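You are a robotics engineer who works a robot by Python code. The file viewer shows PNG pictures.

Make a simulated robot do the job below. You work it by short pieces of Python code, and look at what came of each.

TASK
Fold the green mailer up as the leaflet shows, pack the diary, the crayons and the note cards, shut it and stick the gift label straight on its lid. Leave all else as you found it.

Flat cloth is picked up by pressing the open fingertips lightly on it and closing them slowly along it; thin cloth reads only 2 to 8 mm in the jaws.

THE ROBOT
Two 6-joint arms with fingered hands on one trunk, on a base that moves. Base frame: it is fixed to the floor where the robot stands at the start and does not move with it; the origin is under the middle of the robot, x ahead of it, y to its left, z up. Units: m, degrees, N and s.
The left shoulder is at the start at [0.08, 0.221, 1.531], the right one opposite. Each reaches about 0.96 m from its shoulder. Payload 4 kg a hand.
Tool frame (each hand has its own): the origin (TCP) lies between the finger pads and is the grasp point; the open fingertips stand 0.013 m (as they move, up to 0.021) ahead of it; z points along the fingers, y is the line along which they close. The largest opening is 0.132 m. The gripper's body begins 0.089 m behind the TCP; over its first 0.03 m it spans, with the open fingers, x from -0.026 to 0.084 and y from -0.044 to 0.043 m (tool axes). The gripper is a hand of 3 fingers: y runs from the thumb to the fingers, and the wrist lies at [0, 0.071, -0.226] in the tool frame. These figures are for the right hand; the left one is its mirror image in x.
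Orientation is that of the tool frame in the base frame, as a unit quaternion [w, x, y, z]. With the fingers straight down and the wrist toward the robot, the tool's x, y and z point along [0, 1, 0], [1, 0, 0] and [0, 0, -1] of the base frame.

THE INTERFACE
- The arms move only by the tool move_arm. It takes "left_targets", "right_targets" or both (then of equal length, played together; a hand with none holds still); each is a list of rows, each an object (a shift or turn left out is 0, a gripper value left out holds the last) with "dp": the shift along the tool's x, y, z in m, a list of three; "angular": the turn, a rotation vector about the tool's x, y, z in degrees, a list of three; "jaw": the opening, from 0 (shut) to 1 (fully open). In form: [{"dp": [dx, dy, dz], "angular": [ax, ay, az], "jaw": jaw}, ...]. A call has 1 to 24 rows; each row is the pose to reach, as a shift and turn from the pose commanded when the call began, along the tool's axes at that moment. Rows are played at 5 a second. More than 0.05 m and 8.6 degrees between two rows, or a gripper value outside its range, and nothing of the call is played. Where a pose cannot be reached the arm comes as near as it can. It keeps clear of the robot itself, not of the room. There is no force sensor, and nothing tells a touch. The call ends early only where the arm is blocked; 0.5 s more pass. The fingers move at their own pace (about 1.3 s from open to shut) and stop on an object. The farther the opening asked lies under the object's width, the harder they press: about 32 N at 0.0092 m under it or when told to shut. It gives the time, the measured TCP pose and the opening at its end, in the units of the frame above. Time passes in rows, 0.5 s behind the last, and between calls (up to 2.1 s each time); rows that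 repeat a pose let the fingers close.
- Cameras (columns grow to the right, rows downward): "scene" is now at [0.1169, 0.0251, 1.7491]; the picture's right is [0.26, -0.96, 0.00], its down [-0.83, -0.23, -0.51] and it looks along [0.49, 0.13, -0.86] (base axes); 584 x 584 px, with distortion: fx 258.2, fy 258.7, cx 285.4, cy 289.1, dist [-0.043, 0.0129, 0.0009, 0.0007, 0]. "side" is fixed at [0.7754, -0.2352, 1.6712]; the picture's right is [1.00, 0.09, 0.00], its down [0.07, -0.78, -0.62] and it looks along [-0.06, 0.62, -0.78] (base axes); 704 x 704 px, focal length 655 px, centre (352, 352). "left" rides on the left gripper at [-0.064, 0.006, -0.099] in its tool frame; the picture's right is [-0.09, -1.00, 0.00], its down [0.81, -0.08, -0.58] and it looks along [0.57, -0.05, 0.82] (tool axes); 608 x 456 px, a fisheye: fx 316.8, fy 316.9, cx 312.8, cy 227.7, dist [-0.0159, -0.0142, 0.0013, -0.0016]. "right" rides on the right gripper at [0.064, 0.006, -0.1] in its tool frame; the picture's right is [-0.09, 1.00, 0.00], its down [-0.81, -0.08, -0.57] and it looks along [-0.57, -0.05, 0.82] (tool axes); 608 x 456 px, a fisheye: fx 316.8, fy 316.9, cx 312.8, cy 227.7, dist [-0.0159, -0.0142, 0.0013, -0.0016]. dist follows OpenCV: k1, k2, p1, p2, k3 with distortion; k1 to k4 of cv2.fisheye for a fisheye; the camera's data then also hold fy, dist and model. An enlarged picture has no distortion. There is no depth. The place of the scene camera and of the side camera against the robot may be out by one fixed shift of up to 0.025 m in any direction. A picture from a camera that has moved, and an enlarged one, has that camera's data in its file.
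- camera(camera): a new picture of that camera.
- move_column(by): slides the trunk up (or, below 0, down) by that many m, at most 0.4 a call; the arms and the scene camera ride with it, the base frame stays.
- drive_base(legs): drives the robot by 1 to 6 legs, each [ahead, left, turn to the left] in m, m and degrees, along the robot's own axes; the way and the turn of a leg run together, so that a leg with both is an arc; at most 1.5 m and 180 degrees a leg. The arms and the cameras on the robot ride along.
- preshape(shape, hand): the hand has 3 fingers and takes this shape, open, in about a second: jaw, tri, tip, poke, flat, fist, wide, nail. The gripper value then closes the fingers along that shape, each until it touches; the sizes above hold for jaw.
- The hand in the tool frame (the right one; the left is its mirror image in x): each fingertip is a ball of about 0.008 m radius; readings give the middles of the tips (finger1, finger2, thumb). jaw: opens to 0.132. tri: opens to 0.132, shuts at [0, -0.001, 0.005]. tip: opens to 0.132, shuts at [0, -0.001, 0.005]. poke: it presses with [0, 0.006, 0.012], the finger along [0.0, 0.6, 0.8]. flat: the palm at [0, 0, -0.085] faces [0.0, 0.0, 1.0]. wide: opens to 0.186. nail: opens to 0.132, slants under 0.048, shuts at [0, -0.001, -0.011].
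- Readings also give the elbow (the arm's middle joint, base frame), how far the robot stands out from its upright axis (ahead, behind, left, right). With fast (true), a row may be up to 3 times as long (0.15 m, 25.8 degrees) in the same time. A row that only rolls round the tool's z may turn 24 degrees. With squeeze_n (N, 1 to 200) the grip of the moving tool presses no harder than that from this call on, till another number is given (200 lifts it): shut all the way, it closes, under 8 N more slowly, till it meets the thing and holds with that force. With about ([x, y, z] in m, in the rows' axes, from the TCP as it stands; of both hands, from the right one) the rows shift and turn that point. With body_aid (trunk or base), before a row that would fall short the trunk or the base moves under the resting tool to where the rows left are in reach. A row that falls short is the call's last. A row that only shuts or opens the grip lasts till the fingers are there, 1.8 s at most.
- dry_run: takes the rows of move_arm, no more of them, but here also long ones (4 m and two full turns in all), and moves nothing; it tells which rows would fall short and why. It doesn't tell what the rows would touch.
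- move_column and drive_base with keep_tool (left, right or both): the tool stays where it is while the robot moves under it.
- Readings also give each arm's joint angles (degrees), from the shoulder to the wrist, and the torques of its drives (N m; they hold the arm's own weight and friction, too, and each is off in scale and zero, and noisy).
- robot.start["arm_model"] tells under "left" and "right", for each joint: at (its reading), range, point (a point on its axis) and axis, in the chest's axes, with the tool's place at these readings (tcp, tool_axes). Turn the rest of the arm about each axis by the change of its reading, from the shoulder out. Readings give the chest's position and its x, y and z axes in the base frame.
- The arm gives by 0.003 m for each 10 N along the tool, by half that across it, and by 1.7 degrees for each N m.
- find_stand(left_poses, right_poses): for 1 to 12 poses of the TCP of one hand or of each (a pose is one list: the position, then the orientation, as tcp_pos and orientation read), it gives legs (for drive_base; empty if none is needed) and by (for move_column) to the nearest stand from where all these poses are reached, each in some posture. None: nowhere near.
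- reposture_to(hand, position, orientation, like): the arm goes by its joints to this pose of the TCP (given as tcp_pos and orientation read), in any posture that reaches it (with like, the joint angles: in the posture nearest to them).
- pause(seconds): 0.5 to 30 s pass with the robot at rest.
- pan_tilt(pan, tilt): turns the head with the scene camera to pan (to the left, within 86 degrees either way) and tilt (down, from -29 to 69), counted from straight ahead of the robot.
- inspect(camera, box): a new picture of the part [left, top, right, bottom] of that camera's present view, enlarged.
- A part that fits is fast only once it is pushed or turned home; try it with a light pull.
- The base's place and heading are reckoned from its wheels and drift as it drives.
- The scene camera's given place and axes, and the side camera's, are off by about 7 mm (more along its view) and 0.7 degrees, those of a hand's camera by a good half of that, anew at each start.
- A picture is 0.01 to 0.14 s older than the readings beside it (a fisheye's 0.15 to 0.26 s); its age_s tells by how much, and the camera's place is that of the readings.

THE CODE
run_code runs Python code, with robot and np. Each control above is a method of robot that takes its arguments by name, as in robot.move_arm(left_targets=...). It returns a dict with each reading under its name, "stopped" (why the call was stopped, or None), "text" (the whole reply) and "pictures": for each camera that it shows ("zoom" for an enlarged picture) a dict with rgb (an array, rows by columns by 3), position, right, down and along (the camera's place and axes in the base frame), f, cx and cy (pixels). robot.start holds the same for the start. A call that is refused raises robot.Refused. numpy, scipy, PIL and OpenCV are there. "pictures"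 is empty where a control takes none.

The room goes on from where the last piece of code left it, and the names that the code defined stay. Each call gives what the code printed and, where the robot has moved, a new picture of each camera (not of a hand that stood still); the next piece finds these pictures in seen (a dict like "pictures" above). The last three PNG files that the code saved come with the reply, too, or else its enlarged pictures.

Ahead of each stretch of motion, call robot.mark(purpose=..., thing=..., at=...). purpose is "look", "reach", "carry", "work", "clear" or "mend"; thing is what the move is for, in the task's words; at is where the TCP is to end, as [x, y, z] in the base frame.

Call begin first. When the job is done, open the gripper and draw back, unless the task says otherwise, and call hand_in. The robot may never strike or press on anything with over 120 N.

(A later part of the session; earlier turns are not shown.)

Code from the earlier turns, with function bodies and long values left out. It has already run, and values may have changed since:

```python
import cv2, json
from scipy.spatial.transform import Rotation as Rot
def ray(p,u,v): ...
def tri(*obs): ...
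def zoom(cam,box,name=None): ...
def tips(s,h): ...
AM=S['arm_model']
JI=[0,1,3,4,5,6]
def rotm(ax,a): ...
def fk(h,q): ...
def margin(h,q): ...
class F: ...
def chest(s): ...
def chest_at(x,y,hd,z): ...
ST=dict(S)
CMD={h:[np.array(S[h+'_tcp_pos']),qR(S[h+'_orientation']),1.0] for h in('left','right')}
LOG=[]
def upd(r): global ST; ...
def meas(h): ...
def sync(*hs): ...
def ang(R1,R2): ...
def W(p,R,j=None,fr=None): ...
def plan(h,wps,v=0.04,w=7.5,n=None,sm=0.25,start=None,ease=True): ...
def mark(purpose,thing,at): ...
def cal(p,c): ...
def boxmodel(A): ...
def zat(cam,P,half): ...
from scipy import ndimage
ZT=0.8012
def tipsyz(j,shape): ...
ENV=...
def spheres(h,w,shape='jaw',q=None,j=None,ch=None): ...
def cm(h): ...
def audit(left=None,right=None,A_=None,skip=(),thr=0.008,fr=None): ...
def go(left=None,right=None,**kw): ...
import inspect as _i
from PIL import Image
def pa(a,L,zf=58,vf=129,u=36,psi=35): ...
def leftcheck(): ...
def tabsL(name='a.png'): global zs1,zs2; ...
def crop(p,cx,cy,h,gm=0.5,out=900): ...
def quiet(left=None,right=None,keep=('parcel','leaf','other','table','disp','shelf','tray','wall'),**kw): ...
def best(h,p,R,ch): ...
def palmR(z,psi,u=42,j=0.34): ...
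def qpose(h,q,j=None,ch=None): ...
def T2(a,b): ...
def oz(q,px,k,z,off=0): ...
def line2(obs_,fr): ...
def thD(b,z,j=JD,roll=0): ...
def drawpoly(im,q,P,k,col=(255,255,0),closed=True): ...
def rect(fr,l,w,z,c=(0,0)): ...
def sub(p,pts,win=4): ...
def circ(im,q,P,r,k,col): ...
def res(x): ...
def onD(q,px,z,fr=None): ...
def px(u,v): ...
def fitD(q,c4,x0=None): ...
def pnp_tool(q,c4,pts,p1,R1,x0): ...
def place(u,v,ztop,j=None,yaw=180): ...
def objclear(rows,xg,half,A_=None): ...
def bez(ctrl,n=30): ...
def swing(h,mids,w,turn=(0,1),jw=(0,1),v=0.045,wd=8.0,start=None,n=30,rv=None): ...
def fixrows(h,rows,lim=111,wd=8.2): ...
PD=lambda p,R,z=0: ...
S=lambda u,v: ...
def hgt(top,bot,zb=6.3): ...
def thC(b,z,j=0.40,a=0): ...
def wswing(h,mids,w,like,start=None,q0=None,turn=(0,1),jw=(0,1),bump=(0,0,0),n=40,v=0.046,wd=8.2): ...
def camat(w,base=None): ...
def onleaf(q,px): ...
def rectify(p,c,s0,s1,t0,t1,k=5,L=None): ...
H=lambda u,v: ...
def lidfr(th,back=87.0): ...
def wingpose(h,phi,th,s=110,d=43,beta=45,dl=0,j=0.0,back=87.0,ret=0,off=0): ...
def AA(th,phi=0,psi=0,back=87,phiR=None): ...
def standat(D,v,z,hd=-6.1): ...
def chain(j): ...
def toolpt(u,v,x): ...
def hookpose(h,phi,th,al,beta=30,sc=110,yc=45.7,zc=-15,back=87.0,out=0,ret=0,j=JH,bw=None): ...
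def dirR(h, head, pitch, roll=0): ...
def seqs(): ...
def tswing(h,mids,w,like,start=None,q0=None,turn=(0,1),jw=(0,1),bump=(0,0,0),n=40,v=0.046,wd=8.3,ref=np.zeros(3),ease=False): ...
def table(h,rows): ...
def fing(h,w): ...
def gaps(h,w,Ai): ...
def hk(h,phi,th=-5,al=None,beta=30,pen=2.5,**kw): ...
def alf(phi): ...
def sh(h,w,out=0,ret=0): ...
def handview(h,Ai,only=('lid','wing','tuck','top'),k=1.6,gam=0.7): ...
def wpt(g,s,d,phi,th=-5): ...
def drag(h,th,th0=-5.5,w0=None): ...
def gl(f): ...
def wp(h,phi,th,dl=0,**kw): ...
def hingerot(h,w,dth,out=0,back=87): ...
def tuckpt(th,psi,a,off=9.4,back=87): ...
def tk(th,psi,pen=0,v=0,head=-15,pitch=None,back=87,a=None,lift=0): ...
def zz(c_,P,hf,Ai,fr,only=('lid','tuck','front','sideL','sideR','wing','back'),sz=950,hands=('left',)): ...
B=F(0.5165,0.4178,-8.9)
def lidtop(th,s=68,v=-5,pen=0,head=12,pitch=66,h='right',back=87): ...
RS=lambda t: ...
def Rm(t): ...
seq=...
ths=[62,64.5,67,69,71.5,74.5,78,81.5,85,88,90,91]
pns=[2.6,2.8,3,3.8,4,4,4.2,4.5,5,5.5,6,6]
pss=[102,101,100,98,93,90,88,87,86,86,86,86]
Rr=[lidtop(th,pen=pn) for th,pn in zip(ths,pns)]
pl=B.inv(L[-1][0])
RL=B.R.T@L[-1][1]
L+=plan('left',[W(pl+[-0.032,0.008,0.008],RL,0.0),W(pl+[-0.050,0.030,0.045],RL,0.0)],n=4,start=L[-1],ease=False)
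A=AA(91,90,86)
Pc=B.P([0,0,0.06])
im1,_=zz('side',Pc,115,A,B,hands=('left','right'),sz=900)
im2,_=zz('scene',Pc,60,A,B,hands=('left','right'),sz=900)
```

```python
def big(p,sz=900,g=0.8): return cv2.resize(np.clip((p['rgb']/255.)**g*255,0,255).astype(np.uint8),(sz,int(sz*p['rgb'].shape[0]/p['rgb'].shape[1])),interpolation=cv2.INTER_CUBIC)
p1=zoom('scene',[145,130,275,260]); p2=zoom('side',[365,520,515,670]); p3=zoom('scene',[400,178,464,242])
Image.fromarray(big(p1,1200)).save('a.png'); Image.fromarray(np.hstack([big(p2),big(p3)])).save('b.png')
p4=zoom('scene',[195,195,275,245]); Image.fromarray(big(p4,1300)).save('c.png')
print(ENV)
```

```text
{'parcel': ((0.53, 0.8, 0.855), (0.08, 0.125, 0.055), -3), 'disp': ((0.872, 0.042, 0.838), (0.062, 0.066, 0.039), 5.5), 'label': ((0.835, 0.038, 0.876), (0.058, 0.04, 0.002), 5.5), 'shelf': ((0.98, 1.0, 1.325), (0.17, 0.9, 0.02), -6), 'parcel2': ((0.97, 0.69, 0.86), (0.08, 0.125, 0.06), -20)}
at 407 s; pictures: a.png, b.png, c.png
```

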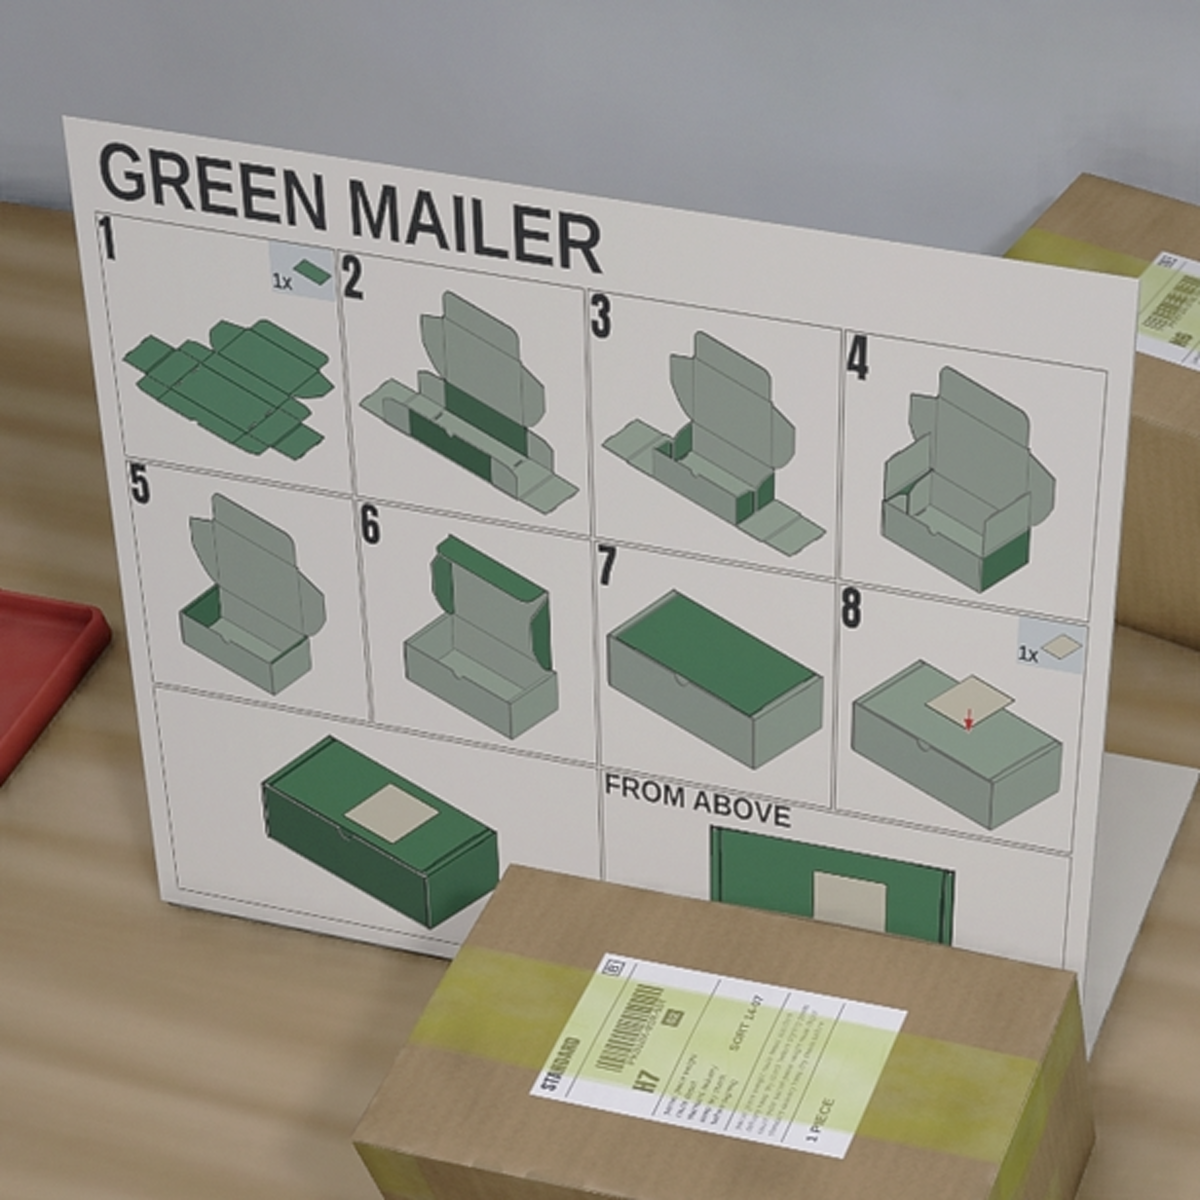

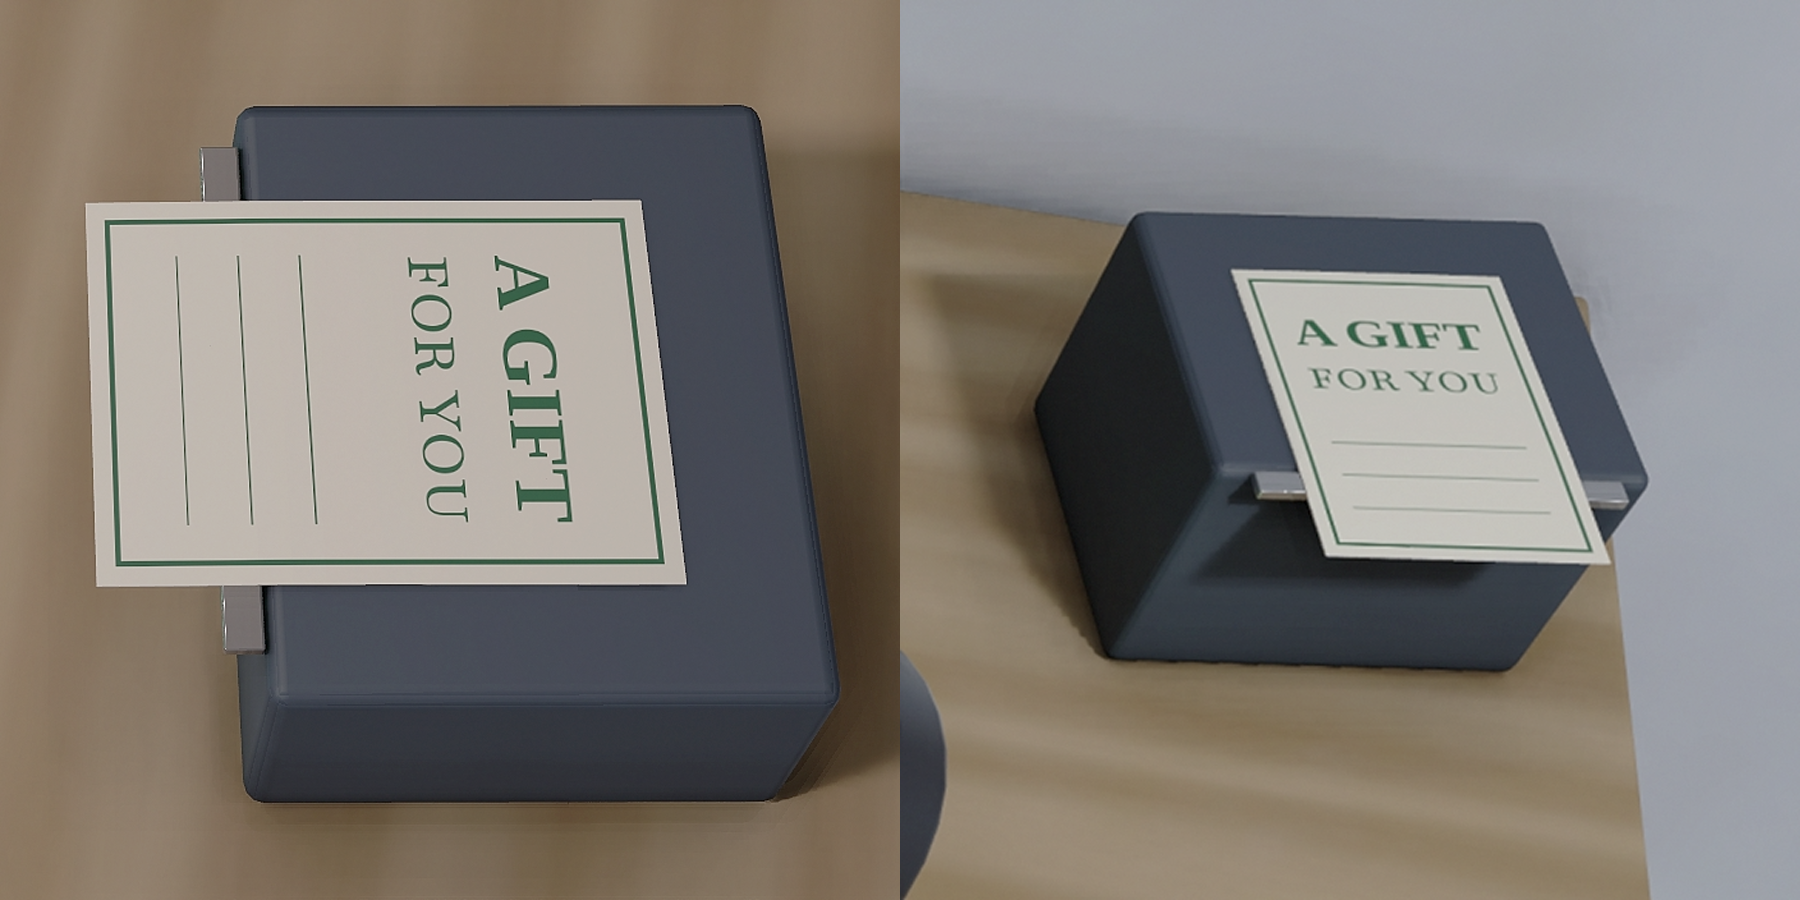

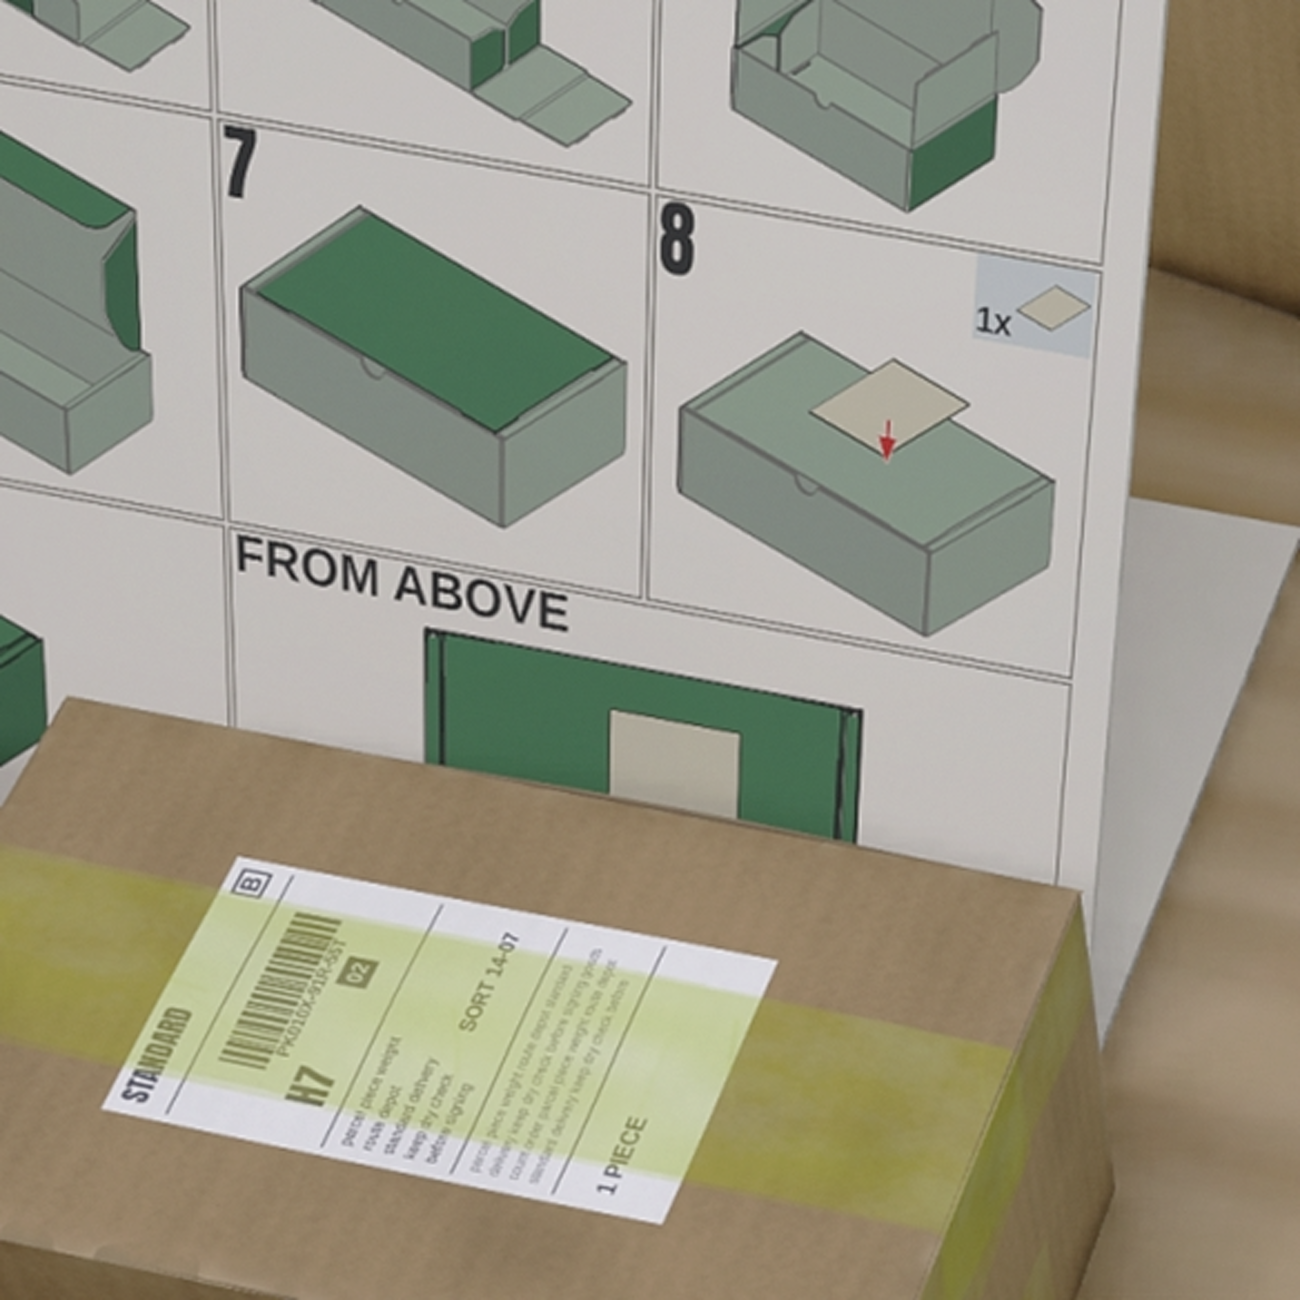

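```python
def labquad(p,guess,k=1.0,w=6):
    # refine a bright quadrilateral's corners by line fits on its edges
    g=cv2.GaussianBlur(p['rgb'].astype(np.float32).mean(2),(0,0),0.8); C=np.array(guess,float)*k; Ls=[]; dev=[]
    for a,b in zip(C,np.roll(C,-1,0)):
        d=(b-a)/np.linalg.norm(b-a); n=np.array([-d[1],d[0]]); n*=np.sign(n@(C.mean(0)-a)); pts=[]
        for t in np.linspace(0.06,0.94,40):
            s=np.linspace(-w,w,8*w+1); X=a+(b-a)*t+s[:,None]*n; v=ndimage.map_coordinates(g,[X[:,1],X[:,0]],order=1); dv=np.gradient(v); i=dv.argmax(); lo,hi=max(0,i-5),i+6; ww=np.clip(dv[lo:hi],0,None)**2
            pts.append(a+(b-a)*t+n*(s[lo:hi]@ww/ww.sum()))
        pts=np.array(pts,np.float32); vx,vy,x0,y0=cv2.fitLine(pts,cv2.DIST_HUBER,0,0.01,0.01).ravel(); Ls.append(np.cross([x0,y0,1],[x0+vx,y0+vy,1])); dev.append(((pts-[x0,y0])@[-vy,vx]).round(1))
    out=[np.cross(Ls[i-1],Ls[i]) for i in range(4)]; labquad.dev=dev
    return np.array([o[:2]/o[2] for o in out])
k2=p2['rgb'].shape[1]/900; k3=p3['rgb'].shape[1]/900
c2=labquad(p2,[(86,204),(641,200),(686,584),(97,586)],k2,w=4)  # FL BL BR FR
print([np.abs(d).max() for d in labquad.dev], labquad.dev[0][::3], labquad.dev[2][::3])
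c3=labquad(p3,[(425,556),(331,269),(602,276),(710,564)],k3,w=4)
q2=cal(p2,'side'); q3=cal(p3,'scene')
for a,b in zip(c2,c3): print(tri((q2,*a),(q3,*b)))
def onz(q,px,z): o,d=ray(q,*px); return o+d*(z-o[2])/d[2]
for z in (0.870,0.877,0.884):
    X=np.array([onz(q2,c,z) for c in c2]); print(z,np.linalg.norm(X-np.roll(X,-1,0),axis=1).round(4),X.mean(0).round(4),np.degrees(np.arctan2(*(X[1]+X[2]-X[0]-X[3])[[1,0]])).round(2))
for n,a,b in(('barL',(200,148),(356,497)),('barR',(222,652),(727,503))): print(n,tri((q2,*(np.array(a)*k2)),(q3,*(np.array(b)*k3))), onz(q2,np.array(a)*k2,0.876))
print('base',onz(q2,np.array([246,800])*k2,ZT),onz(q2,np.array([776,800])*k2,ZT),'top',onz(q2,np.array([272,702])*k2,0.876),onz(q2,np.array([838,700])*k2,0.876))
```

```text
[np.float32(0.7), np.float32(0.2), np.float32(0.7), np.float32(0.2)] [ 0.7  0.5  0.4 -0.  -0.3 -0.3 -0.2 -0.1 -0.1  0.   0.   0.2  0.2 -0. ] [ 0.3  0.2  0.1  0.  -0.1 -0.2 -0.5 -0.6 -0.4 -0.4  0.1  0.1  0.6  0.7]
(array([0.78094732, 0.07305085, 0.87786455]), [0.0032, 0.0032])
(array([0.89507645, 0.0850309 , 0.87764373]), [0.004, 0.004])
(array([0.90256624, 0.00919956, 0.8783036 ]), [0.0043, 0.0043])
(array([ 0.7885401 , -0.00270746,  0.87860905]), [0.0036, 0.0036])
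0.87 [0.1152 0.0768 0.1152 0.0768] [0.84   0.0409 0.87  ] 5.61
0.877 [0.1142 0.0761 0.1142 0.0761] [0.8394 0.0384 0.877 ] 5.61
0.884 [0.1131 0.0754 0.1132 0.0754] [0.8388 0.0359 0.884 ] 5.61
barL (array([0.80414797, 0.08782011, 0.87515564]), [0.0034, 0.0034]) [0.80192141 0.08459397 0.876     ]
barR (array([ 0.81386642, -0.01183471,  0.87751673]), [0.0043, 0.0043]) [ 0.81111049 -0.01479953  0.876     ]
base [ 0.82114206 -0.02223112  0.8012    ] [ 0.929445   -0.01193564  0.8012    ] top [ 0.82099645 -0.022981    0.876     ] [ 0.92819616 -0.01241889  0.876     ]
at 407 s; pictures: none, as the robot has not moved
```

```python
Lf=F(0.7826,0.0328,5.61); ZL=0.877-ZT
def flatR(head,pitch,roll=0):
    a=np.radians(head); p=np.radians(pitch); z=np.array([np.cos(a)*np.cos(p),np.sin(a)*np.cos(p),-np.sin(p)]); y=np.array([np.cos(a)*np.sin(p),np.sin(a)*np.sin(p),np.cos(p)])
    return np.c_[np.cross(y,z),y,z]@rotm([0,0,1],np.radians(roll))
GP=np.array([0,0,0.003])
def labpose(u,z,pitch,j=0.0,v=0,fr=None,head=0): R=flatR(head,pitch); return W(np.array([u,v,z])/1000-R@GP,R,j,fr or Lf)
PR=[labpose(-30,78,6),labpose(12,75.8,5),labpose(26,130,30),labpose(-31,150,30,v=-20,fr=B),labpose(-35,120,25,v=-20,fr=B),labpose(-80,135,25,v=-20,fr=B)]
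print(AM['right']['range']); print(ST['chest position'],{k:ST[k] for k in ST if 'base' in k or 'stands' in k})
res=[]
for dx in (0,0.05,0.1,0.14):
  for dy in (0,-0.1,-0.2):
    for z in (1.352,1.27,1.19):
        a=np.radians(-6.3); x=-0.1087+dx*np.cos(a)-dy*np.sin(a); y=0.4892+dx*np.sin(a)+dy*np.cos(a); ch=chest_at(x,y,-6.3,z)
        qs=[best('right',w[0],w[1],ch) for w in (PR[1],PR[2],PR[4],PR[5])]
        print(dx,dy,z,[None if q is None else (int(margin('right',q)),q[JI].round().astype(int).tolist()) for q in (qs[0],qs[2])],[None if q is None else int(margin('right',q)) for q in (qs[1],qs[3])])
```

```text
[[-107.0, 107.0], [-66.0, 124.0], [0.0, 0.0], [2.0, 147.0], [-164.0, 164.0], [-115.0, 115.0], [-172.0, 172.0]]
[-0.1082, 0.4905, 1.3505] {'stands out': [0.692, 0.29, 0.308, 0.308]}
0 0 1.352 [None, (22, [-32, 4, 110, -14, -93, 31])] [None, 17]
0 0 1.27 [None, (8, [-32, 9, 118, -14, -106, 28])] [None, 4]
0 0 1.19 [(32, [16, 55, 34, 25, -51, -36]), None] [None, None]
0 -0.1 1.352 [None, (21, [-43, 13, 99, -17, -93, 41])] [None, 16]
0 -0.1 1.27 [(19, [7, 55, 22, 23, -36, -33]), (9, [-43, 17, 107, -18, -105, 37])] [None, 4]
0 -0.1 1.19 [(44, [7, 49, 46, 17, -53, -24]), None] [None, None]
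0 -0.2 1.352 [None, (24, [-51, 24, 82, -20, -91, 50])] [None, 18]
0 -0.2 1.27 [(25, [-2, 52, 28, 12, -36, -17]), (12, [-51, 27, 91, -20, -102, 46])] [None, 7]
0 -0.2 1.19 [(46, [-2, 48, 49, 9, -53, -13]), (2, [-51, 33, 96, -21, -112, 42])] [None, None]
0.05 0 1.352 [None, (20, [-36, -2, 117, -15, -95, 35])] [None, 16]
0.05 0 1.27 [(42, [17, 43, 44, 26, -49, -39]), (6, [-36, 3, 126, -16, -108, 31])] [32, 1]
0.05 0 1.19 [(52, [17, 42, 59, 22, -62, -32]), None] [26, None]
0.05 -0.1 1.352 [(26, [8, 44, 28, 26, -32, -37]), (18, [-47, 8, 105, -19, -96, 45])] [24, 14]
0.05 -0.1 1.27 [(51, [8, 38, 54, 18, -50, -26]), (6, [-47, 13, 114, -20, -109, 41])] [33, 1]
0.05 -0.1 1.19 [(52, [8, 38, 66, 15, -62, -21]), None] [23, None]
0.05 -0.2 1.352 [(30, [-2, 42, 32, 14, -31, -19]), (20, [-55, 19, 89, -21, -95, 53])] [27, 15]
0.05 -0.2 1.27 [(53, [-2, 37, 56, 9, -48, -13]), (9, [-55, 23, 98, -22, -106, 49])] [34, 3]
0.05 -0.2 1.19 [(53, [-2, 37, 68, 8, -61, -11]), None] [23, None]
0.1 0 1.352 [(42, [18, 35, 45, 31, -44, -46]), (18, [-42, -8, 123, -17, -96, 39])] [38, 14]
0.1 0 1.27 [(57, [18, 32, 63, 25, -58, -36]), (4, [-42, -2, 132, -18, -111, 35])] [25, None]
0.1 0 1.19 [(46, [18, 34, 74, 22, -69, -31]), None] [16, None]
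0.1 -0.1 1.352 [(52, [8, 29, 54, 21, -43, -30]), (16, [-53, 3, 111, -21, -99, 49])] [35, 11]
0.1 -0.1 1.27 [(58, [8, 28, 70, 17, -57, -24]), (3, [-53, 8, 120, -22, -112, 44])] [23, None]
0.1 -0.1 1.19 [(46, [8, 30, 81, 15, -68, -20]), None] [14, None]
0.1 -0.2 1.352 [(54, [-2, 28, 56, 11, -41, -15]), (17, [-60, 15, 95, -22, -98, 57])] [36, 12]
0.1 -0.2 1.27 [(60, [-2, 27, 72, 8, -55, -12]), (5, [-60, 19, 103, -23, -110, 52])] [24, 0]
0.1 -0.2 1.19 [(48, [-2, 29, 82, 7, -67, -10]), None] [14, None]
0.14 0 1.352 [(57, [20, 26, 59, 29, -49, -43]), (17, [-47, -13, 127, -19, -97, 44])] [31, 13]
0.14 0 1.27 [(53, [20, 25, 75, 25, -62, -36]), (2, [-47, -6, 136, -20, -112, 39])] [19, None]
0.14 0 1.19 [(41, [20, 28, 85, 23, -73, -30]), None] [10, None]
0.14 -0.1 1.352 [(64, [9, 21, 67, 20, -47, -29]), (14, [-58, 0, 115, -22, -101, 54])] [29, 9]
0.14 -0.1 1.27 [(54, [9, 21, 81, 17, -60, -24]), (1, [-58, 5, 124, -24, -114, 48])] [18, None]
0.14 -0.1 1.19 [(42, [9, 24, 90, 15, -72, -20]), None] [8, None]
0.14 -0.2 1.352 [(66, [-2, 20, 68, 10, -45, -14]), (14, [-65, 12, 99, -23, -100, 61])] [30, 9]
0.14 -0.2 1.27 [(56, [-2, 20, 82, 8, -58, -11]), (2, [-65, 17, 107, -25, -112, 55])] [18, None]
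0.14 -0.2 1.19 [(44, [-2, 23, 92, 7, -71, -9]), None] [8, None]
at 407 s; pictures: none, as the robot has not moved
```

```python
def lpress(u,v=-20,pen=0,pitch=72,head=-5,j=0.0,roll=0,zl=77.0):
    R=dirR('left',head,pitch,roll); tt,ft=tipsyz(j,'jaw'); C=np.array([[0.012,ft[0],ft[1]-0.002],[-0.012,ft[0],ft[1]-0.002],[0,tt[0],tt[1]-0.001]]); X=C@R.T
    lo=X[:2,2].argmin(); mid=(X[lo]+X[2])/2 if j>0.05 else X[lo]; low=min(X[lo,2]-0.008,X[2,2]-0.0085)
    return W(np.array([u/1000-mid[0],v/1000-mid[1],(zl-pen)/1000-low]),R,j)
for dx,dy in((0.07,0),(0.09,0),(0.08,-0.04),(0.07,-0.08)):
    a=np.radians(-6.3); x=-0.1087+dx*np.cos(a)-dy*np.sin(a); y=0.4892+dx*np.sin(a)+dy*np.cos(a); ch=chest_at(x,y,-6.3,1.352); print('stand',dx,dy)
    for h,ws in(('right',[PR[1],PR[2],PR[3],PR[4],PR[5]]),('left',[lpress(45),lpress(-50),lpress(45,pitch=80),lpress(-50,pitch=80)])):
        for w in ws:
            q=best(h,w[0],w[1],ch)
            if q is None: print('  ',h,None); continue
            pts=fk(h,q)[2]; print('  ',h,int(margin(h,q)),q[JI].round(),'elbow(chest)',pts[2].round(3))
print(fk('right',np.array(ST['right_joint angles']))[2].round(3)); print(fk('left',np.array(ST['left_joint angles']))[2].round(3))
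print(len(LOG),LOG[-1].keys() if isinstance(LOG[-1],dict) else type(LOG[-1]))
```

```text
stand 0.07 0
   right 24 [ 17.  45.  26.  36. -36. -52.] elbow(chest) [ 0.355 -0.31  -0.237]
   right 27 [ 14.  56.  30.   9. -68. -28.] elbow(chest) [ 0.397 -0.305 -0.179]
   right 8 [ -36.    0.  122.  -13. -106.   33.] elbow(chest) [ 0.108 -0.2   -0.375]
   right 19 [-38.  -5. 119. -16. -95.  36.] elbow(chest) [ 0.082 -0.218 -0.377]
   right 15 [-44.  -9. 126. -18. -99.  41.] elbow(chest) [ 0.062 -0.237 -0.376]
   left 29 [-21.  21.  91.  35. -86. 102.] elbow(chest) [ 0.236  0.159 -0.335]
   left 27 [-25.   8. 109.  33. -88. 108.] elbow(chest) [ 0.159  0.181 -0.365]
   left 24 [-20.  26.  84.  37. -91. 106.] elbow(chest) [ 0.263  0.151 -0.319]
   left 21 [-24.  13. 104.  36. -94. 112.] elbow(chest) [ 0.186  0.171 -0.356]
stand 0.09 0
   right 38 [ 18.  38.  40.  32. -42. -47.] elbow(chest) [ 0.323 -0.303 -0.273]
   right 40 [ 15.  49.  43.   9. -74. -28.] elbow(chest) [ 0.373 -0.301 -0.218]
   right 7 [ -38.   -2.  125.  -13. -107.   35.] elbow(chest) [ 0.095 -0.208 -0.376]
   right 19 [-40.  -7. 122. -17. -96.  38.] elbow(chest) [ 0.07  -0.228 -0.377]
   right 15 [ -46.  -11.  128.  -19. -100.   43.] elbow(chest) [ 0.053 -0.248 -0.375]
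   left 28 [-22.  18.  95.  35. -86. 104.] elbow(chest) [ 0.219  0.162 -0.343]
   left 27 [-26.   6. 112.  33. -88. 110.] elbow(chest) [ 0.143  0.186 -0.369]
   left 23 [-21.  23.  89.  37. -92. 107.] elbow(chest) [ 0.247  0.155 -0.329]
   left 20 [-25.  10. 107.  35. -94. 114.] elbow(chest) [ 0.171  0.176 -0.361]
stand 0.08 -0.04
   right 38 [ 14.  37.  41.  29. -40. -42.] elbow(chest) [ 0.326 -0.285 -0.275]
   right 40 [ 11.  49.  43.   8. -74. -24.] elbow(chest) [ 0.378 -0.282 -0.217]
   right 7 [ -42.    3.  119.  -15. -107.   39.] elbow(chest) [ 0.118 -0.185 -0.373]
   right 18 [-44.  -2. 116. -18. -97.  42.] elbow(chest) [ 0.095 -0.205 -0.376]
   right 13 [ -50.   -5.  123.  -20. -101.   46.] elbow(chest) [ 0.078 -0.221 -0.377]
   left 25 [-17.  18.  96.  37. -89. 100.] elbow(chest) [ 0.221  0.176 -0.344]
   left 23 [-20.   5. 113.  35. -91. 105.] elbow(chest) [ 0.14   0.195 -0.37 ]
   left 20 [ -16.   23.   90. -142.   94.  -76.] elbow(chest) [ 0.249  0.169 -0.33 ]
   left 17 [ -19.    9.  109. -142.   97.  -70.] elbow(chest) [ 0.17   0.187 -0.363]
stand 0.07 -0.08
   right 37 [ 10.  38.  40.  25. -38. -36.] elbow(chest) [ 0.332 -0.267 -0.273]
   right 38 [  7.  50.  41.   7. -72. -20.] elbow(chest) [ 0.385 -0.264 -0.211]
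   right 8 [ -45.    8.  113.  -15. -107.   42.] elbow(chest) [ 0.138 -0.16  -0.366]
   right 18 [-47.   3. 110. -19. -97.  45.] elbow(chest) [ 0.117 -0.178 -0.372]
   right 13 [ -53.    0.  117.  -21. -102.   49.] elbow(chest) [ 0.1   -0.191 -0.375]
   left 23 [-12.  18.  96.  39. -92.  97.] elbow(chest) [ 0.224  0.188 -0.344]
   left 20 [ -14.    4.  114. -142.   94.  -79.] elbow(chest) [ 0.141  0.203 -0.37 ]
   left 17 [ -11.   23.   89. -140.   97.  -79.] elbow(chest) [ 0.252  0.183 -0.33 ]
   left 14 [ -13.    9.  109. -140.  100.  -74.] elbow(chest) [ 0.171  0.196 -0.363]
[[ 0.075 -0.224  0.104]
 [ 0.075 -0.223 -0.   ]
 [ 0.249 -0.178 -0.331]
 [ 0.361 -0.15  -0.33 ]
 [ 0.573 -0.095 -0.251]
 [ 0.588 -0.047 -0.299]]
[[ 0.075  0.218  0.104]
 [ 0.075  0.218  0.001]
 [-0.027  0.246 -0.361]
 [ 0.084  0.217 -0.378]
 [ 0.305  0.16  -0.336]
 [ 0.341  0.101 -0.35 ]]
135 dict_keys(['stopped', 'text', 'time_s', 'left_tcp_pos', 'left_orientation', 'left_opening', 'left_shape', 'left_fingertips', 'left_joint angles', 'left_joint torques', 'left_elbow', 'right_tcp_pos', 'right_orientation', 'right_opening', 'right_shape', 'right_fingertips', 'right_joint angles', 'right_joint torques', 'right_elbow', "left joints allow a turn about the tool's z of", "right joints allow a turn about the tool's z of", 'trunk travel left (down, up)', 'robot x, y, heading', 'stands out', 'chest position', 'chest axes', 'head pan, tilt'])
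at 407 s; pictures: none, as the robot has not moved
```

```python
a=np.radians(-6.3); DV=0.09*np.array([np.cos(a),np.sin(a),0])
wpost=labpose(-32,ZL*1000+4,6,j=0.2); wpre=[wpost[0]-DV,wpost[1],0.2]
st=cm('right'); q1=best('right',wpre[0],wpre[1],chest(ST)); print(q1.round())
up=[[st[0]+[0.002,-0.004,0.022],st[1],0.0]]
rows=up+tswing('right',[st[0]+[0.02,-0.10,0.10],wpre[0]+[-0.09,0.05,0.09]],wpre,q1,start=up[-1],jw=(0.4,0.9),ease=True)
table('right',rows)
quiet(None,rows,keep=('lid','tuck','wing','side','front','back','other','parcel','leaf','shelf','table','disp','label'),thr=0.02,A_=A)
```

```text
[ 20.  29.   0.  57.  28. -50. -43.]
[ 29.  -6. 109.] [-14.  23.  89.  38. -86.  92.] 24 0.0
[ 31. -11. 112.] [-14.  22.  91.  38. -86.  91.] 26 0.0
[ 36. -26. 123.] [-12.  20.  95.  37. -84.  85.] 33 0.0
[ 42. -46. 134.] [-11.  16.  99.  37. -82.  77.] 40 0.0
[ 49. -70. 143.] [ -8.  14. 102.  36. -80.  68.] 48 0.0
[ 57. -96. 150.] [ -6.  11. 104.  36. -78.  59.] 55 0.0
[  65. -124.  155.] [ -3.  10. 105.  35. -75.  50.] 61 0.0
[  74. -153.  158.] [ -0.   8. 105.  34. -72.  40.] 67 0.0
[  84. -183.  158.] [  3.   8. 103.  34. -70.  30.] 73 0.02
[  95. -213.  156.] [  6.   8. 101.  33. -67.  20.] 78 0.05
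[ 107. -242.  151.] [  9.   9.  97.  32. -64.  10.] 82 0.08
[ 121. -270.  144.] [ 12.  11.  92.  31. -62.  -1.] 85 0.11
[ 136. -297.  133.] [ 15.  13.  87.  31. -59. -11.] 87 0.15
[ 154. -320.  119.] [ 17.  17.  79.  30. -56. -21.] 88 0.18
[ 174. -338.  102.] [ 19.  22.  70.  29. -53. -32.] 87 0.2
[ 192. -349.   86.] [ 20.  27.  61.  29. -51. -40.] 85 0.2
[ 199. -352.   80.] [ 20.  29.  57.  28. -50. -43.] 84 0.2
right 17 rows; min margin 29 err 0.0 min elbow 57.0 max step 10.0 end [ 20.  29.  57.  28. -50. -43.]
  near {'r:ttip/lid': (19, 0), 'r:ftip/lid': (14, 0)}
at 407 s; pictures: scene, side
```

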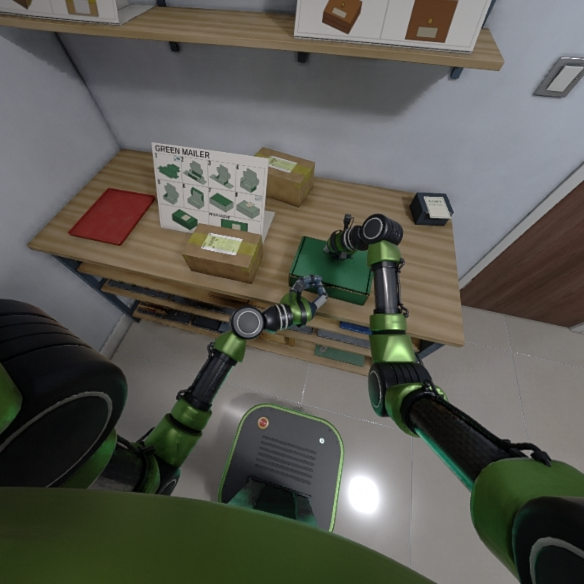

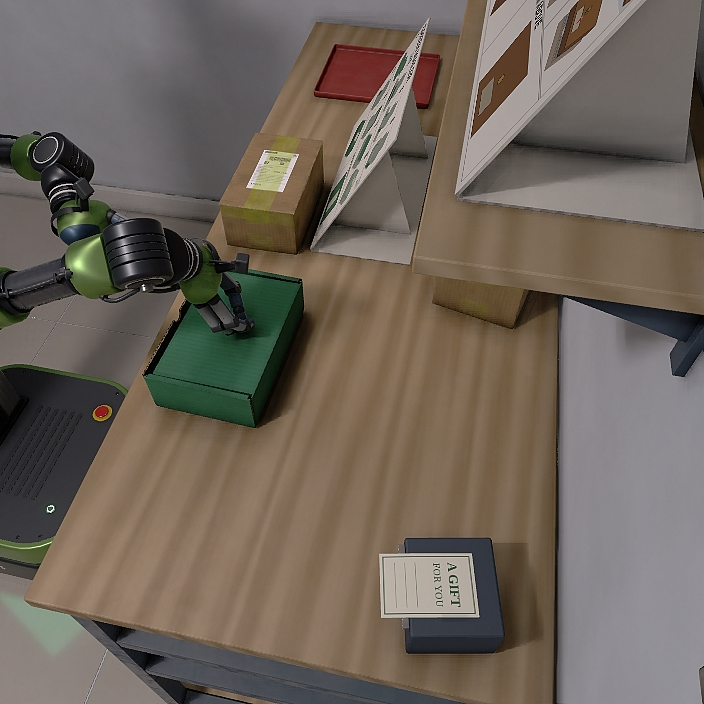

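```python
pz0=zat('side',B.P([-0.07,-0.11,0.075]),45)
mark('clear','lid of the green mailer',up[0][0])
r=go(None,plan('right',up,n=2))
pz1=zat('side',B.P([-0.07,-0.11,0.075]),45)
Image.fromarray(np.hstack([big(pz0),big(pz1)])).save('a.png')
nm,X,rr=spheres('right',wpre,'jaw'); print((X[:,2]-rr-ZT).min(), nm[(X[:,2]-rr).argmin()])
```

```text
right B [ 30.9  -5.4 109.9] err(mm,B) [1.5 0.7 1.3] ang 0.14 open 0.0 q [-14.  23.  89.  38. -86.  92.] tq [-0.2 17.2  8.2  0.2  0.4 -0.1]
   tips B [[42.8, -2.7, 112.3], [21.0, -7.4, 102.4], [30.4, -5.2, 109.9]]
0.02565486125708738 thumb
at 408 s; pictures: scene, right, side, a.png
```

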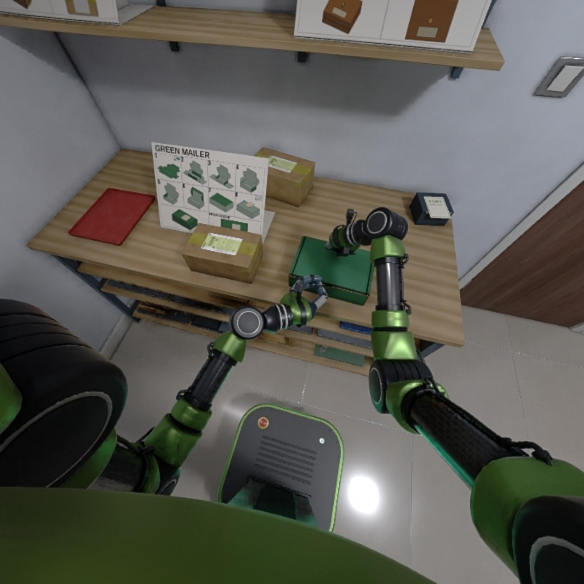

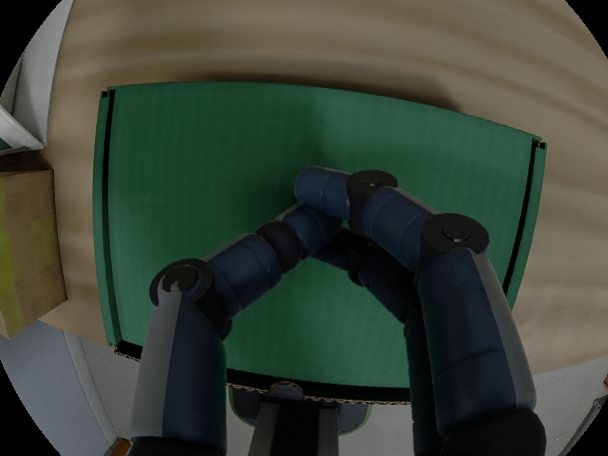

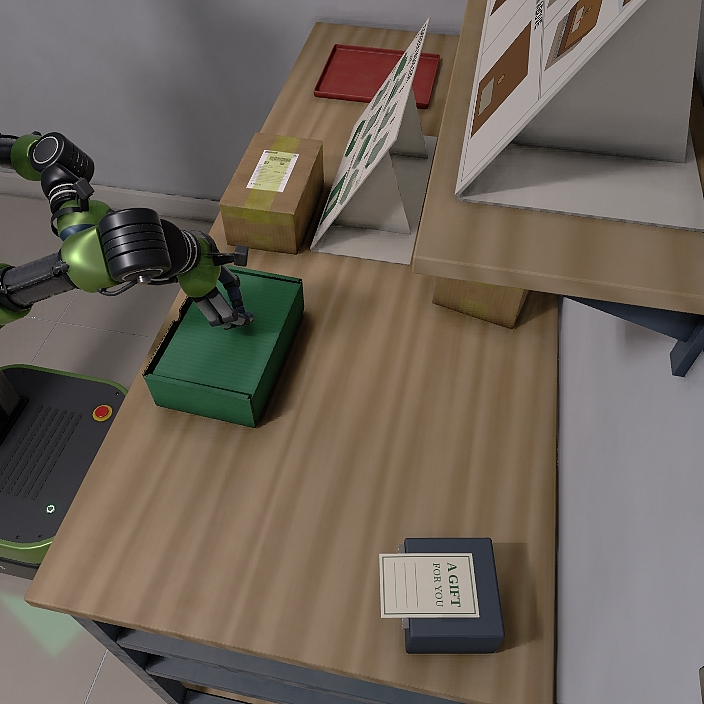

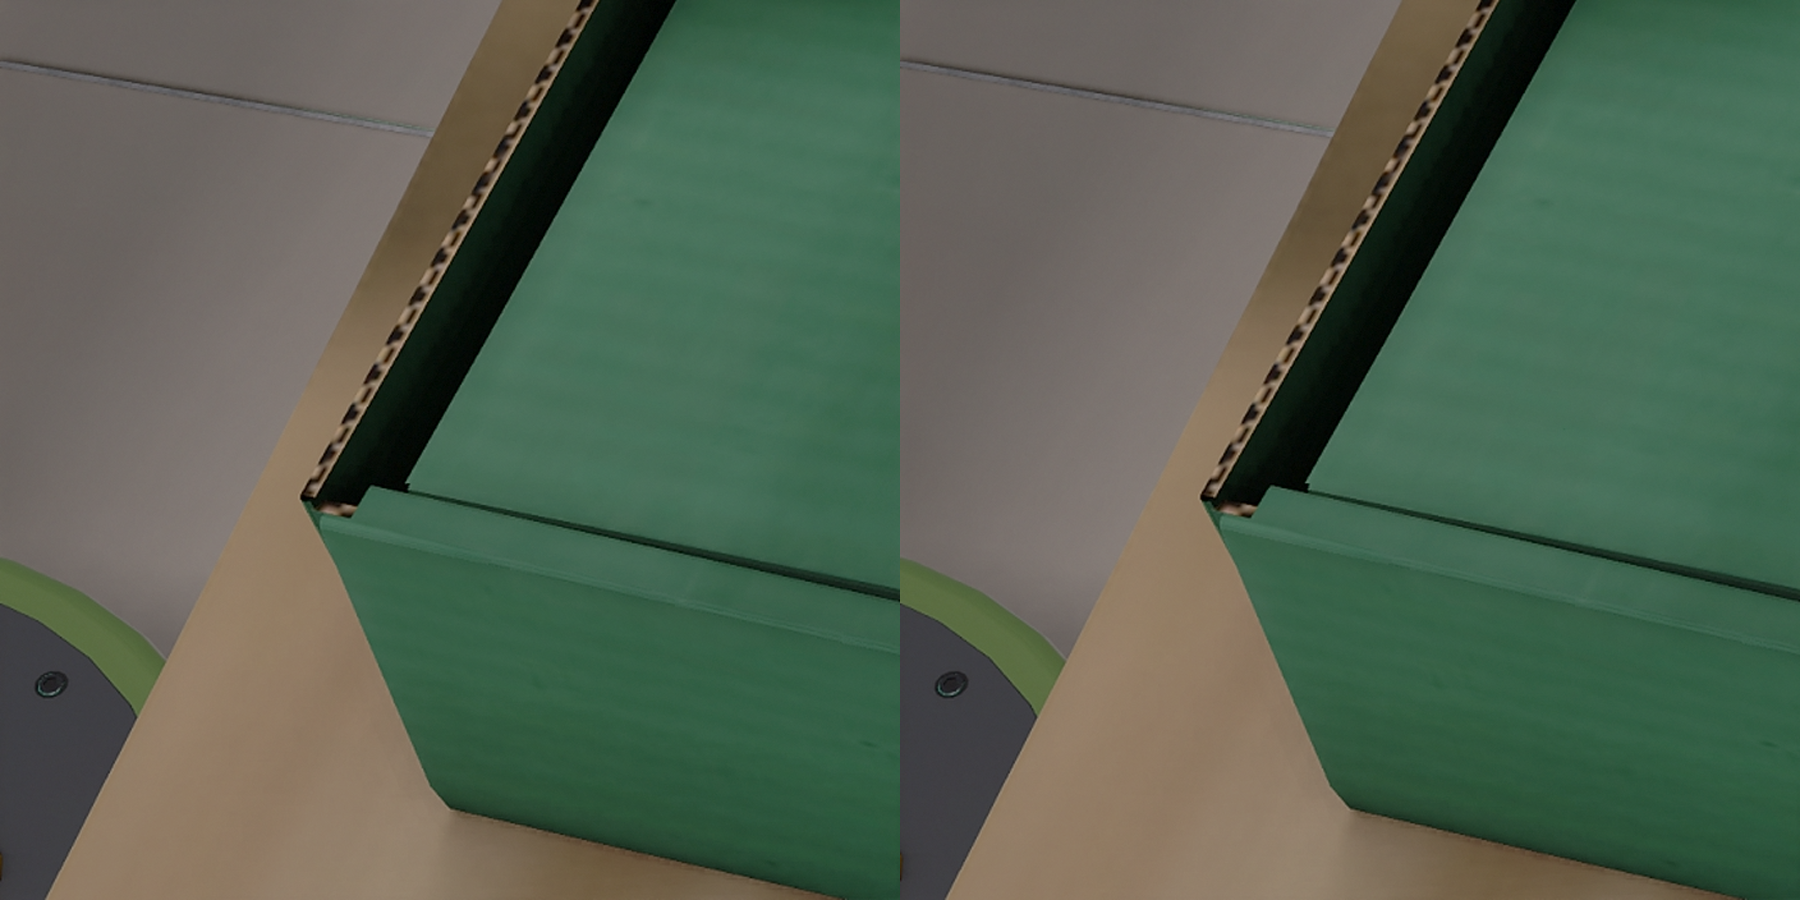

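```python
st=cm('right')
rows=tswing('right',[st[0]+[0.02,-0.10,0.075],wpre[0]+[-0.09,0.05,0.09]],wpre,q1,jw=(0.4,0.9),ease=True)
ok=audit(None,rows,A_=A,thr=0.012)
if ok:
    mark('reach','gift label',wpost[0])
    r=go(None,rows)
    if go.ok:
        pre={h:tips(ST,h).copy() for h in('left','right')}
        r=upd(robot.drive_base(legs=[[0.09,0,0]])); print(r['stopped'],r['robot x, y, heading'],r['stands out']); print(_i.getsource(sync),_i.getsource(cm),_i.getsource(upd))
```

```text
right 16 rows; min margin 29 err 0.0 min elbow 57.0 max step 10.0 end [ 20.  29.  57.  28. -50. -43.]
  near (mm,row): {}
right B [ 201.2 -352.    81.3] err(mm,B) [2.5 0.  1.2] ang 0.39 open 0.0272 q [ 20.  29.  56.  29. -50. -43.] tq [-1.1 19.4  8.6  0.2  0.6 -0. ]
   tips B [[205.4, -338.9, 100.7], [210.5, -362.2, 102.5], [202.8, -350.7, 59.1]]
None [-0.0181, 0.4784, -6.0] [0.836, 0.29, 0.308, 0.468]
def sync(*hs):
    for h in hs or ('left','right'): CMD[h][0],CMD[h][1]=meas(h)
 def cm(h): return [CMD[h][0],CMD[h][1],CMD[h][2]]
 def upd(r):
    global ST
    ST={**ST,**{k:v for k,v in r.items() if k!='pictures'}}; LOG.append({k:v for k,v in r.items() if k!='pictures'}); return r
at 415 s; pictures: scene, right, left, side
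```

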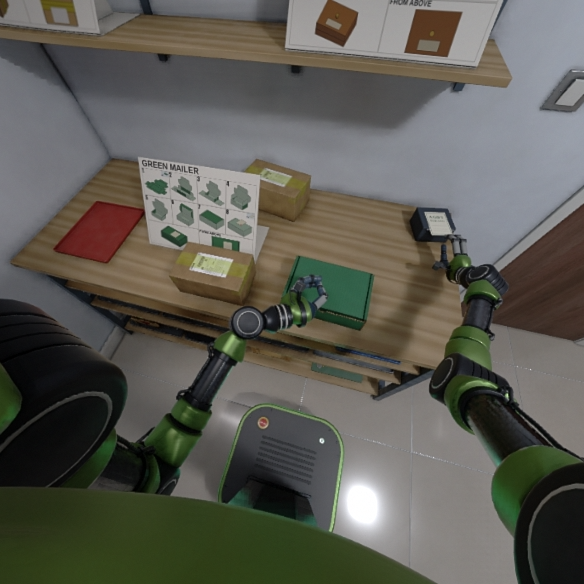

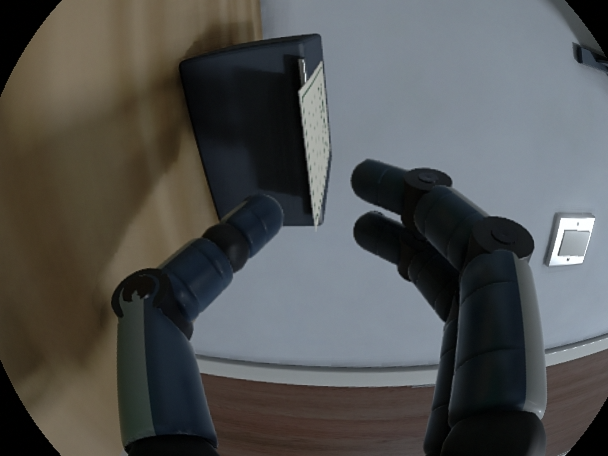

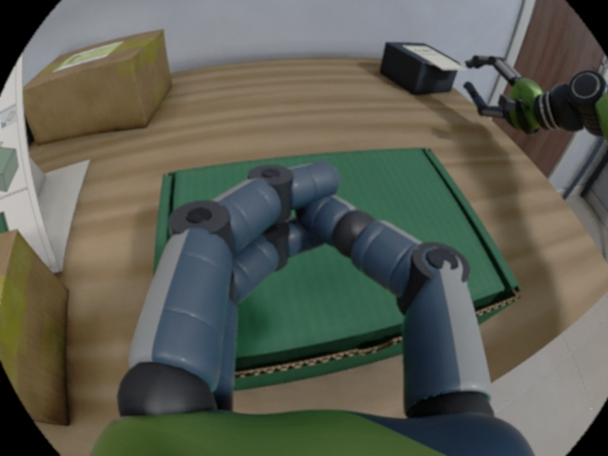

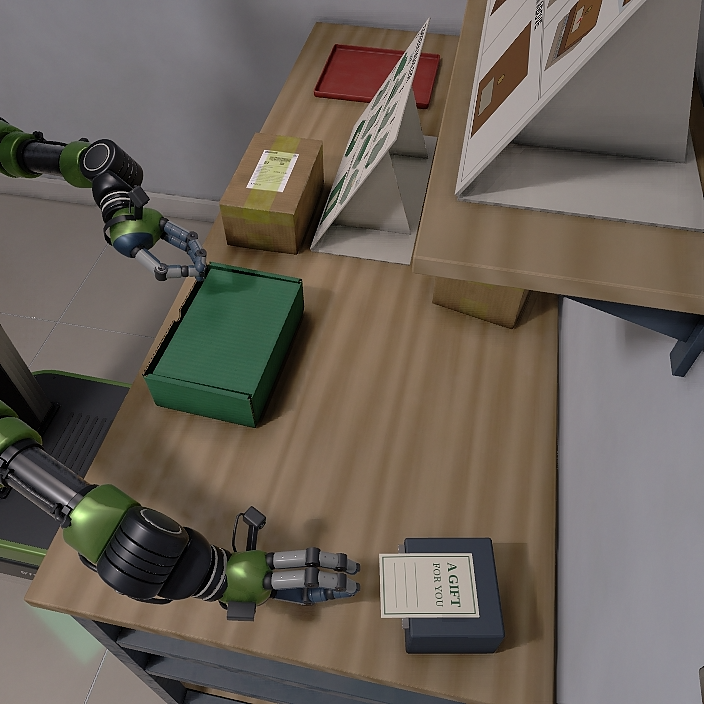

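```python
o0=LOG[-2]['robot x, y, heading']; o1=LOG[-1]['robot x, y, heading']; print(o0,o1,LOG[-2]['chest position'],LOG[-1]['chest position'])
Rz=Rot.from_euler('z',o1[2]-o0[2],degrees=True).as_matrix()
for h in('left','right'):
    p=Rz@(CMD[h][0]-[o0[0],o0[1],0])+[o1[0],o1[1],0]; R=Rz@CMD[h][1]; m=meas(h); print(h,((m[0]-p)*1000).round(1),ang(R,m[1])); CMD[h][0],CMD[h][1]=p,R
LQ=np.array([[0,0.0381,ZL],[0.1143,0.0381,ZL],[0.1143,-0.0381,ZL],[0,-0.0381,ZL]])
def view(c_,P,hf,polys=(),hands=('right',),sz=900,box=False):
    p=zat(c_,P,hf); q=cal(p,c_); k=sz/p['rgb'].shape[1]; im=big(p,sz,0.7)
    for Pp in polys: drawpoly(im,q,Pp,k,(255,40,40))
    if box:
        for n,Pp in boxmodel(A).items():
            if n.startswith(('lid','front','side','back')): drawpoly(im,q,B.P(Pp),k,(255,40,40))
    for h in hands:
        for t,rr in zip(tips(ST,h),(0.008,0.008,0.0085)): circ(im,q,t,rr,k,(0,255,255))
    return im,q
Pc=Lf.P([0,0,ZL])
i1,_=view('side',Pc,75,[Lf.P(LQ)]); i2,_=view('scene',Pc,36,[Lf.P(LQ)]); i3,q3=view('right',Pc,110,[Lf.P(LQ)]); i4,_=view('side',B.P([-0.02,0,0.1]),110,hands=('left',),box=True)
Image.fromarray(np.vstack([np.hstack([i1,i2]),np.hstack([i3,i4])])).save('a.png')
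print((Lf.inv(tips(ST,'right'))*1000).round(1), (Lf.inv(cm('right')[0])*1000).round(1))
```

```text
[-0.1086, 0.4893, -6.3] [-0.0181, 0.4784, -6.0] [-0.106, 0.49, 1.3513] [-0.0212, 0.4808, 1.3521]
left [-3.3 -0.1  1.9] 0.15716715647044643
right [-3.5 -0.6  1.3] 0.5407915796295568
[[-27.5  14.1 100.8]
 [-28.4  -9.8 102.6]
 [-32.9   3.2  59.2]] [-31.3   2.7  80.1]
at 415 s; pictures: a.png
```

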